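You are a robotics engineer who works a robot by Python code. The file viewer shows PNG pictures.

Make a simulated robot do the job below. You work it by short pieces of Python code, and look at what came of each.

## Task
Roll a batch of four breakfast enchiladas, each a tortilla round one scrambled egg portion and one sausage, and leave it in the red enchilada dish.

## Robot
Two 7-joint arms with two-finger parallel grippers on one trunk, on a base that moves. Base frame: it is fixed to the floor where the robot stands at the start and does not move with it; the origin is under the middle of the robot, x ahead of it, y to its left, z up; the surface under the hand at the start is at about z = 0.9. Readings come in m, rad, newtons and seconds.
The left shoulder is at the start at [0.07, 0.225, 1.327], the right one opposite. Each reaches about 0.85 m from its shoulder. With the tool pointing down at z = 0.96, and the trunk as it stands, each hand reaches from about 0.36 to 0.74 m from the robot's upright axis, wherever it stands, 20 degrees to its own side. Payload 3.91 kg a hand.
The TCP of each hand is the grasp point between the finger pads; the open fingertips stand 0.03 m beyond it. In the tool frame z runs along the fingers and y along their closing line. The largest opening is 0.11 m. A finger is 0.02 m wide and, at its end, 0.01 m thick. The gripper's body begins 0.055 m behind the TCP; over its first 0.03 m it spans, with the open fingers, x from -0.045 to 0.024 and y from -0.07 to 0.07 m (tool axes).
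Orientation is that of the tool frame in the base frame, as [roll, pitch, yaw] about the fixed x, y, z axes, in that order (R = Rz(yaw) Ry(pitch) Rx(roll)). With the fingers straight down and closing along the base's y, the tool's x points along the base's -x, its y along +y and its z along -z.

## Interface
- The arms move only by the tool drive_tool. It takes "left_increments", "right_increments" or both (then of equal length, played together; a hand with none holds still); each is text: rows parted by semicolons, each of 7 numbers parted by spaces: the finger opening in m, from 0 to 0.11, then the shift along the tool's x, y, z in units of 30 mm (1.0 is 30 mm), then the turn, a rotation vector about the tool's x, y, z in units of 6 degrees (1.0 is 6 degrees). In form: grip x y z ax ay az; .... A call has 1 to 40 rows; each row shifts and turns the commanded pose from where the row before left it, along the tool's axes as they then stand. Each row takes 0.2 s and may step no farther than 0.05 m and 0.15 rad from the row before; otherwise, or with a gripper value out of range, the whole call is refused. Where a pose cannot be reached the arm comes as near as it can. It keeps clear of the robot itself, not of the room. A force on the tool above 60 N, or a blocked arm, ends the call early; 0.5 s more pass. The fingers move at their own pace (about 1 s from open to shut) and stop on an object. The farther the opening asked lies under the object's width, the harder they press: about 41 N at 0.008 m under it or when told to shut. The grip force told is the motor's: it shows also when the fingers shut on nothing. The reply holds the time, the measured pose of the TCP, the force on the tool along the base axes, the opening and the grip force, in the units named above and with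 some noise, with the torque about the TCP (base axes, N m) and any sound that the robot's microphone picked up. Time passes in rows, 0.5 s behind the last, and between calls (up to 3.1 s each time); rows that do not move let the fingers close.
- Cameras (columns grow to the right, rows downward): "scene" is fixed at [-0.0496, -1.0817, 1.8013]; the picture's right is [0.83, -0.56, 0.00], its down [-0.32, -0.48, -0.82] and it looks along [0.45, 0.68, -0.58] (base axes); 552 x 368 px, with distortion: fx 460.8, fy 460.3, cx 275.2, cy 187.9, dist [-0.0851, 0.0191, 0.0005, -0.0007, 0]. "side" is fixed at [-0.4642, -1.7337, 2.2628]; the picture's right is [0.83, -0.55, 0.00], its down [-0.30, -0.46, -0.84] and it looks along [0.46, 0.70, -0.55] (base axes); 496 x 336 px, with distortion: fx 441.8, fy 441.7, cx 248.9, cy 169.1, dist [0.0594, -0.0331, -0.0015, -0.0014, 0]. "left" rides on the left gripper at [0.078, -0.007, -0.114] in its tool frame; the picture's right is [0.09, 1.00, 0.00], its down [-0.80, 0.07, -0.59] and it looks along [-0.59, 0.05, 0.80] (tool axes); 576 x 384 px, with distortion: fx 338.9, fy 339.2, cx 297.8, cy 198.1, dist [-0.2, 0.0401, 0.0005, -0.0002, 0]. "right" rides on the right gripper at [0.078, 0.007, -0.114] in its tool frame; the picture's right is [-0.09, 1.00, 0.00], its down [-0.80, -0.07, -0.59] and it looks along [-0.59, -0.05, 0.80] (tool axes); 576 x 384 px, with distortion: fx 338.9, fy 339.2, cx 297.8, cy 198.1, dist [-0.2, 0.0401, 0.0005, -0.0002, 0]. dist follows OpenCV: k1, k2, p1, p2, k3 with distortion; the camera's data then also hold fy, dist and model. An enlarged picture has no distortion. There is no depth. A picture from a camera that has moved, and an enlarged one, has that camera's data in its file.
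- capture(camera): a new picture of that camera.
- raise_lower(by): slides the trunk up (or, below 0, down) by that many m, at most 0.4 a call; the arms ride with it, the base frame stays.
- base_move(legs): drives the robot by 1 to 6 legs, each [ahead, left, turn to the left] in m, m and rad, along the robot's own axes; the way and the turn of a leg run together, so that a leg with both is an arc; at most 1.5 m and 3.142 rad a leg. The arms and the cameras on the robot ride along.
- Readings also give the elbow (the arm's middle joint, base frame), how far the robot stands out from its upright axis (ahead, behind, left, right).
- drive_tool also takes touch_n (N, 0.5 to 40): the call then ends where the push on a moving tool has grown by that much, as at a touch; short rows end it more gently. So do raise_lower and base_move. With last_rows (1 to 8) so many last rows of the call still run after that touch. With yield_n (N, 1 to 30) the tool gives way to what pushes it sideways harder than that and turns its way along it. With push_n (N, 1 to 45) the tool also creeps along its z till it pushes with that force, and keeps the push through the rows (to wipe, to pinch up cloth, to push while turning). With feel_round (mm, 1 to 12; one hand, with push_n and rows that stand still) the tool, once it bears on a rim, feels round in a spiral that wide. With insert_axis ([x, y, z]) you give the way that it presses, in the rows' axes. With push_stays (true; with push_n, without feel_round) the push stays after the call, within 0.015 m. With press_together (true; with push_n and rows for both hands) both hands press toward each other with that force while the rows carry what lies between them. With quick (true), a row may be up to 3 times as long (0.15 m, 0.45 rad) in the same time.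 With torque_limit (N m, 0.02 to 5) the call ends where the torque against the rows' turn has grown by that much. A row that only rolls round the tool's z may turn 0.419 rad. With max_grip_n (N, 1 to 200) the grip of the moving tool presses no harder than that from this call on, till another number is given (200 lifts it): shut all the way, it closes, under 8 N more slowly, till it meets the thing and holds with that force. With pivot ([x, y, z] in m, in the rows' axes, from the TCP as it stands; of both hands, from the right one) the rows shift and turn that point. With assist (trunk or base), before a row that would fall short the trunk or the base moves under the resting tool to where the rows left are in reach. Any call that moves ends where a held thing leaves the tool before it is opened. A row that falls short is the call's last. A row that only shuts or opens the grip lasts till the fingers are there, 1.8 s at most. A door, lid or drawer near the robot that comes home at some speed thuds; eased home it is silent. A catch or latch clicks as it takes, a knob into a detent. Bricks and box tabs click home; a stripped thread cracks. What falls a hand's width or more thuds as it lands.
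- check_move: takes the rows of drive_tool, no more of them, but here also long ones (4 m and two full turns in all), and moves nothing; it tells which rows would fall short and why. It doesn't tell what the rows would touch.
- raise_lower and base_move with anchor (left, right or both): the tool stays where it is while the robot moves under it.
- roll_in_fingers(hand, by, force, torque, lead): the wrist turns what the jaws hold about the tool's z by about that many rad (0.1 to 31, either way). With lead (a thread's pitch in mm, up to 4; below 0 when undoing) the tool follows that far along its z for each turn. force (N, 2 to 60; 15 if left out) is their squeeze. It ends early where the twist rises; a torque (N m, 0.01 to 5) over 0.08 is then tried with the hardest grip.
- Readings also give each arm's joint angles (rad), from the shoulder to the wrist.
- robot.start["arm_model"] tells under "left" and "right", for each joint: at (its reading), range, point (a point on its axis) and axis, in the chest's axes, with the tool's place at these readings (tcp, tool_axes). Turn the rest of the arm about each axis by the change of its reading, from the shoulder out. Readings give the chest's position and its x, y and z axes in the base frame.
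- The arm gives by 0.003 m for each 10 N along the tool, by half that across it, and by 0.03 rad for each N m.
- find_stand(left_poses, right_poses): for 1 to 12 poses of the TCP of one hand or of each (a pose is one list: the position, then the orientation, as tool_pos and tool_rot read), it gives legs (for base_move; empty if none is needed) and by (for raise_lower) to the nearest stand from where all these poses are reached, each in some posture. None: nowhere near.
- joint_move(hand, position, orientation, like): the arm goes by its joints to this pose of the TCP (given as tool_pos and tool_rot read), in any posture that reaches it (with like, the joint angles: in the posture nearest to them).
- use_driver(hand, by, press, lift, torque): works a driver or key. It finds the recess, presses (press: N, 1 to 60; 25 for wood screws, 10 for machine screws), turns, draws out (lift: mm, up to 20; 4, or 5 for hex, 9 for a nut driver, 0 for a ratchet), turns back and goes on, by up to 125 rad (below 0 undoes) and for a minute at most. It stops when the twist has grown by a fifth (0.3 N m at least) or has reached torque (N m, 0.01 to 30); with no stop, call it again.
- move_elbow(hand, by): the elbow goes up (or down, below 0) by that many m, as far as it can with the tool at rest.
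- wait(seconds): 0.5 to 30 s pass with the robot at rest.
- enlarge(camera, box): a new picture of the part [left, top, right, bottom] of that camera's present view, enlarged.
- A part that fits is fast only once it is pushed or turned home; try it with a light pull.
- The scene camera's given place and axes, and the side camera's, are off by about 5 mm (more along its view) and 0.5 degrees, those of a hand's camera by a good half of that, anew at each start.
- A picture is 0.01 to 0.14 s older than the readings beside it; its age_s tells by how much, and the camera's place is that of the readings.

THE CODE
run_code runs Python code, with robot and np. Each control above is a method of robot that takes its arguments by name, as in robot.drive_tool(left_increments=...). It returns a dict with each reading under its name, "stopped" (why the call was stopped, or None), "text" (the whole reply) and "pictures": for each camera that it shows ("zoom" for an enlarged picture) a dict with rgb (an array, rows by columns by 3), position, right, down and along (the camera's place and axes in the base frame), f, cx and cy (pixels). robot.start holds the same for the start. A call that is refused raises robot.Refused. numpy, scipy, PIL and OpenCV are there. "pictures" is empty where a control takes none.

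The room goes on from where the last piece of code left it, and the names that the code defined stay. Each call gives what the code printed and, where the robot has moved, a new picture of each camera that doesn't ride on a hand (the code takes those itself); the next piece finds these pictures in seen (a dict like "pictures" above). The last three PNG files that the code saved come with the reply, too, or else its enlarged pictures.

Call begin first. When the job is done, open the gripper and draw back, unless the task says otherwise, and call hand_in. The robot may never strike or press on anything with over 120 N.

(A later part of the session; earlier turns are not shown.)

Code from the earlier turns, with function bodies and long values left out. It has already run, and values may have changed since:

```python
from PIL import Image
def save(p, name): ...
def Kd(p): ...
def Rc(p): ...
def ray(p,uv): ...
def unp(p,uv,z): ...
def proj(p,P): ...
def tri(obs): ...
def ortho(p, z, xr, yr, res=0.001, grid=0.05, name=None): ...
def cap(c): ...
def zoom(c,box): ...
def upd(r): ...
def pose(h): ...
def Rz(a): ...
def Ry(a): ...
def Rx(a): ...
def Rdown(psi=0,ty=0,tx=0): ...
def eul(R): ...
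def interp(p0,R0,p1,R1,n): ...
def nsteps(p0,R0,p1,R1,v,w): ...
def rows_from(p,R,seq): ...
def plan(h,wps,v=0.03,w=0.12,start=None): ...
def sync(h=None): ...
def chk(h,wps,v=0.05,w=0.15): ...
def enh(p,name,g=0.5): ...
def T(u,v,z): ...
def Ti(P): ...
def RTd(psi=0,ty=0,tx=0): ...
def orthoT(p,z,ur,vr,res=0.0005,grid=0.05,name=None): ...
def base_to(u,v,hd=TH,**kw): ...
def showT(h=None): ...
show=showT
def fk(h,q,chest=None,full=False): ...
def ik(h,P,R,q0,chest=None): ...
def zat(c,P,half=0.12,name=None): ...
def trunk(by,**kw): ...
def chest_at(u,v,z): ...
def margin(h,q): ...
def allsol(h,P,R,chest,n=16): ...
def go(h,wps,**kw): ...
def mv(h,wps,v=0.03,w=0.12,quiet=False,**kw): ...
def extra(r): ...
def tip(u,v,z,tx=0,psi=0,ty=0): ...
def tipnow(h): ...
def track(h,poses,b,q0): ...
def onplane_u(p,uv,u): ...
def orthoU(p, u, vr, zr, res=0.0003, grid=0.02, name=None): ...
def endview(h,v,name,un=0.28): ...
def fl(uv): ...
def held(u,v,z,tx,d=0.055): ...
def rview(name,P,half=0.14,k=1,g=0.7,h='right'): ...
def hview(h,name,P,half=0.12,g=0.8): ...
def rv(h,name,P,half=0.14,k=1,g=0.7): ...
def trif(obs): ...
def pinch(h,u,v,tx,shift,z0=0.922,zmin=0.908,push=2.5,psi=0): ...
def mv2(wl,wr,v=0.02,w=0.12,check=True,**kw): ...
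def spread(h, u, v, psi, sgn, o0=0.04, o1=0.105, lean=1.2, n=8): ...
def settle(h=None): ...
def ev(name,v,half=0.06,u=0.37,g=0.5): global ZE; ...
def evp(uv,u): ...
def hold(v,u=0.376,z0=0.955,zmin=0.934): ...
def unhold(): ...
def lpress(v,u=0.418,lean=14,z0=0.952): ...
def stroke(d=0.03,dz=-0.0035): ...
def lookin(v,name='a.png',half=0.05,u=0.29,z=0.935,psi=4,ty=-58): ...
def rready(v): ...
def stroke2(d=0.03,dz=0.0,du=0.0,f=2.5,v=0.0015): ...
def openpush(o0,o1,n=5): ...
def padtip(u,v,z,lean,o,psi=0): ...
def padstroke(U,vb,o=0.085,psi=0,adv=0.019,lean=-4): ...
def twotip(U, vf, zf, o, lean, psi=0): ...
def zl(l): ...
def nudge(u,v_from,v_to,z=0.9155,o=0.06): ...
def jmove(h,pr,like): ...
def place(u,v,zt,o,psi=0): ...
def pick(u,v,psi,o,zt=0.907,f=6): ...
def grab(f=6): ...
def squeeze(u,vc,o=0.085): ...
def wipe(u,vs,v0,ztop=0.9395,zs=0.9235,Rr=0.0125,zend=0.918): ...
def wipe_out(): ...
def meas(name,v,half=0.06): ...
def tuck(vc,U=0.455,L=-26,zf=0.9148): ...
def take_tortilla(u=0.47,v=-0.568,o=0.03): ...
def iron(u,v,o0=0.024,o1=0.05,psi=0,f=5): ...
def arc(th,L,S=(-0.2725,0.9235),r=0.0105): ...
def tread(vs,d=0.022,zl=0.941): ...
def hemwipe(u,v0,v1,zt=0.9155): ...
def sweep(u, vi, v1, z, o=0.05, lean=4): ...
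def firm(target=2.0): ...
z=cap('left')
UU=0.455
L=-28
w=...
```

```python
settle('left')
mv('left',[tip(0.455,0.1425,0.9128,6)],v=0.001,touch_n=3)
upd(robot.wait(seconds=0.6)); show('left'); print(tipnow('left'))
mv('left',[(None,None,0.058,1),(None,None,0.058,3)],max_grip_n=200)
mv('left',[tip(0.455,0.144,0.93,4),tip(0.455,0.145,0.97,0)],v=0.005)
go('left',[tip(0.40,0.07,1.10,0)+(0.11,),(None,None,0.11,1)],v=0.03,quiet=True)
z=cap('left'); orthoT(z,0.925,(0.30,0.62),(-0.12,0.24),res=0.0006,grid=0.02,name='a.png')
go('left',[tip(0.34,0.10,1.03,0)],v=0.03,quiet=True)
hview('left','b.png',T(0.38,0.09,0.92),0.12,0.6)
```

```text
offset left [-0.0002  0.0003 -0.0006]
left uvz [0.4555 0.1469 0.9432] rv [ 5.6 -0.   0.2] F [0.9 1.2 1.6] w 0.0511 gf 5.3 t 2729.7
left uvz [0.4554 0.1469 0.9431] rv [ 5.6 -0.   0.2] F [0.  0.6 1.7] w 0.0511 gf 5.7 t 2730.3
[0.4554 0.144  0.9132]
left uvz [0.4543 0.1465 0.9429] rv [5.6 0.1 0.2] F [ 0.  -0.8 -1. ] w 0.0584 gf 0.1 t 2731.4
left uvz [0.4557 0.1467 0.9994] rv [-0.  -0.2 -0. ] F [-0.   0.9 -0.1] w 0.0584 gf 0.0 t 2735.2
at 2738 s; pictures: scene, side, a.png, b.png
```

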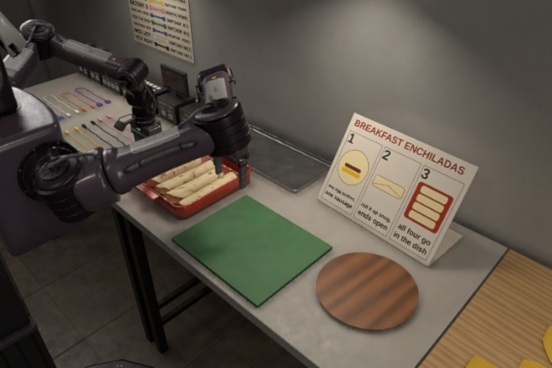

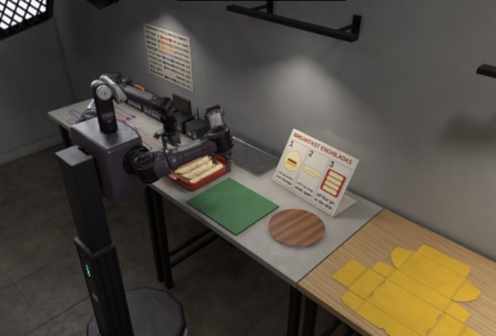

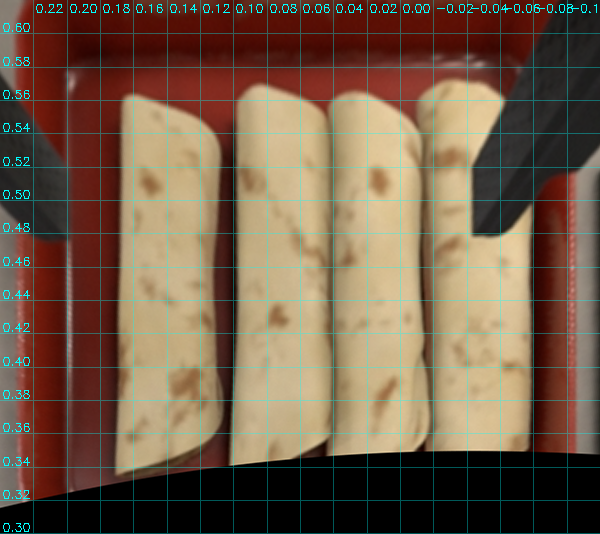

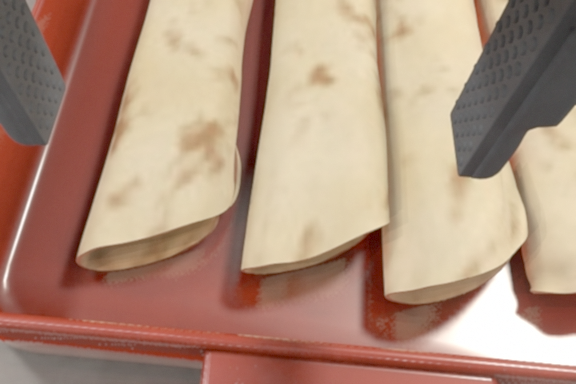

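```python
nudge(0.452,0.1675,0.158,z=0.9155)
go('left',[tip(0.39,0.055,1.12,0)],v=0.03,quiet=True)
z=cap('left'); orthoT(z,0.925,(0.29,0.62),(-0.12,0.24),res=0.0006,grid=0.02,name='a.png')
go('left',[tip(0.33,0.09,1.03,0,0,-10),tip(0.33,0.09,0.995,0,0,-22)],v=0.03,quiet=True)
z=hview('left','b.png',T(0.35,0.10,0.925),0.08,0.55); print(Ti(z['position']))
go('left',[tip(0.33,-0.01,0.995,0,0,-22)],v=0.03,quiet=True)
z=hview('left','c.png',T(0.35,-0.015,0.925),0.08,0.55)
```

```text
offset left [-0.0004  0.0018  0.0005]
left uvz [0.4533 0.1826 0.9449] rv [-0.1 -0.2 90. ] F [0.2 0.7 1.1] w 0.0602 gf 0.1 t 2744.3
left uvz [0.4541 0.1667 0.9454] rv [-0.1 -0.2 90. ] F [ 0.2  0.4 -0.8] w 0.0602 gf 0.1 t 2746.0
[0.4542 0.1667 0.9154]
[0.2045009  0.08432457 1.0987    ]
at 2755 s; pictures: scene, side, a.png, b.png, c.png
```

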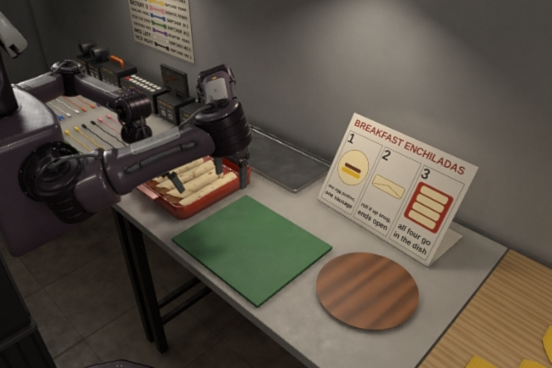

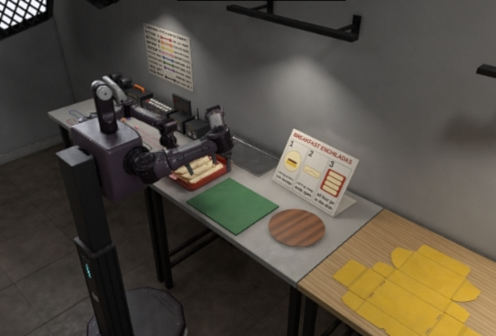

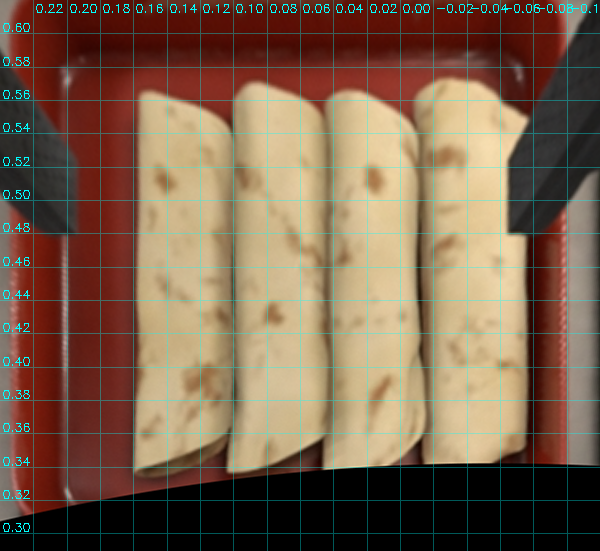

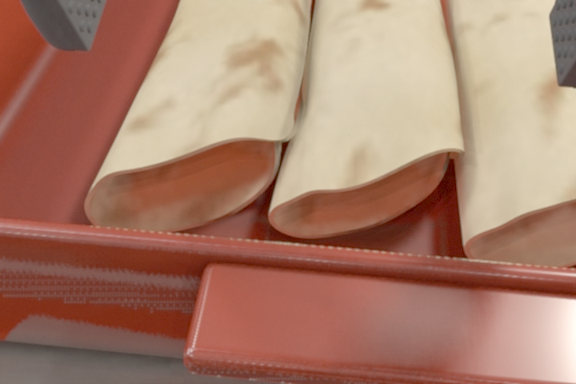

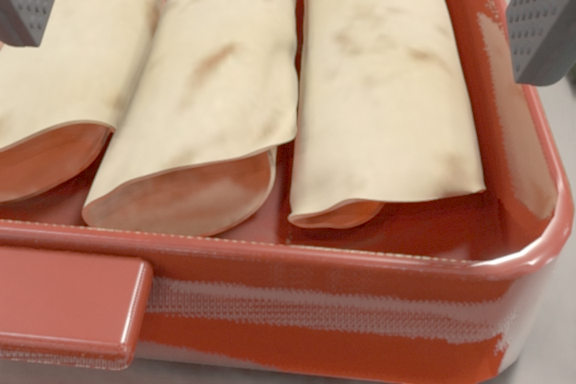

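```python
go('left',[tip(0.33,0.03,1.08,0,0,-10),tip(0.30,0.12,1.15,0,0,0)+(0.11,)],v=0.03,quiet=True)
go('right',[tip(0.30,-0.28,1.15,0,0,0)+(0.11,)],v=0.03,quiet=True)
base_to(-0.38,-0.09)
upd(robot.wait(seconds=10)); show()
s=cap('scene'); s0=robot.start['pictures']['scene']
Image.fromarray(np.vstack([s0['rgb'],s['rgb']])).save('a.png')
d=cap('side'); d0=robot.start['pictures']['side']
Image.fromarray(np.vstack([d0['rgb'],d['rgb']])).save('b.png')
zat('scene',T(0.45,0.05,0.93),0.22,'c.png')
```

```text
base [-0.3777 -0.09    0.    ] 11.802930579694959
left uvz [0.0538 0.1114 1.1801] rv [ 0.1  0.1 -0. ] F [-0.3  0.1  0.1] w 0.1098 gf 0.0 t 2771.9
right uvz [ 0.0544 -0.2864  1.1787] rv [-0.2 -0.1  0.3] F [ 0.8  0.2 -0.1] w 0.1101 gf 0.2 t 2771.9
at 2772 s; pictures: scene, side, a.png, b.png, c.png
```

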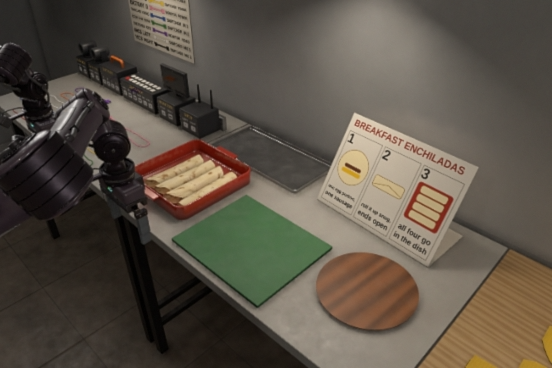

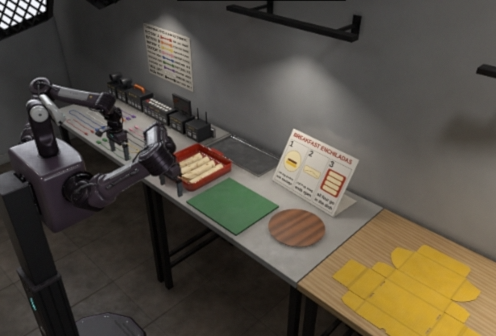

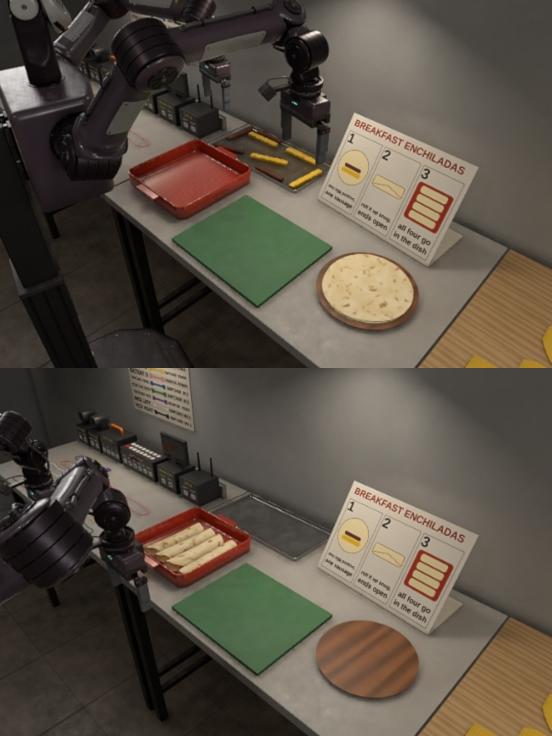

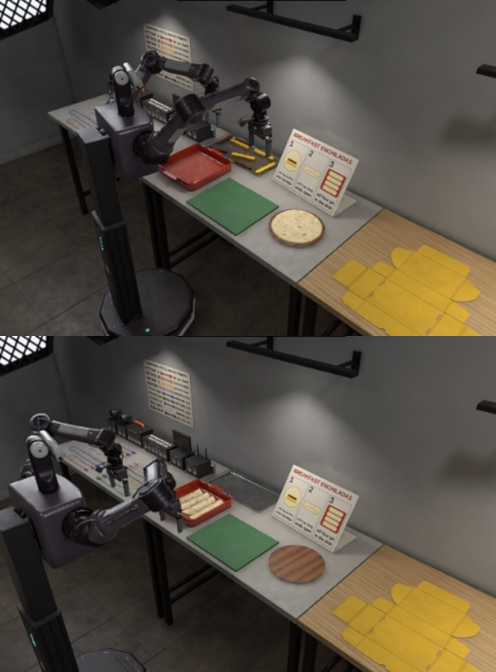

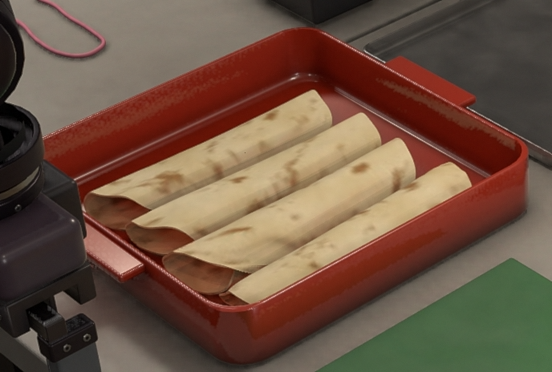

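Request:
hand_in()

```text
Handed in.
```

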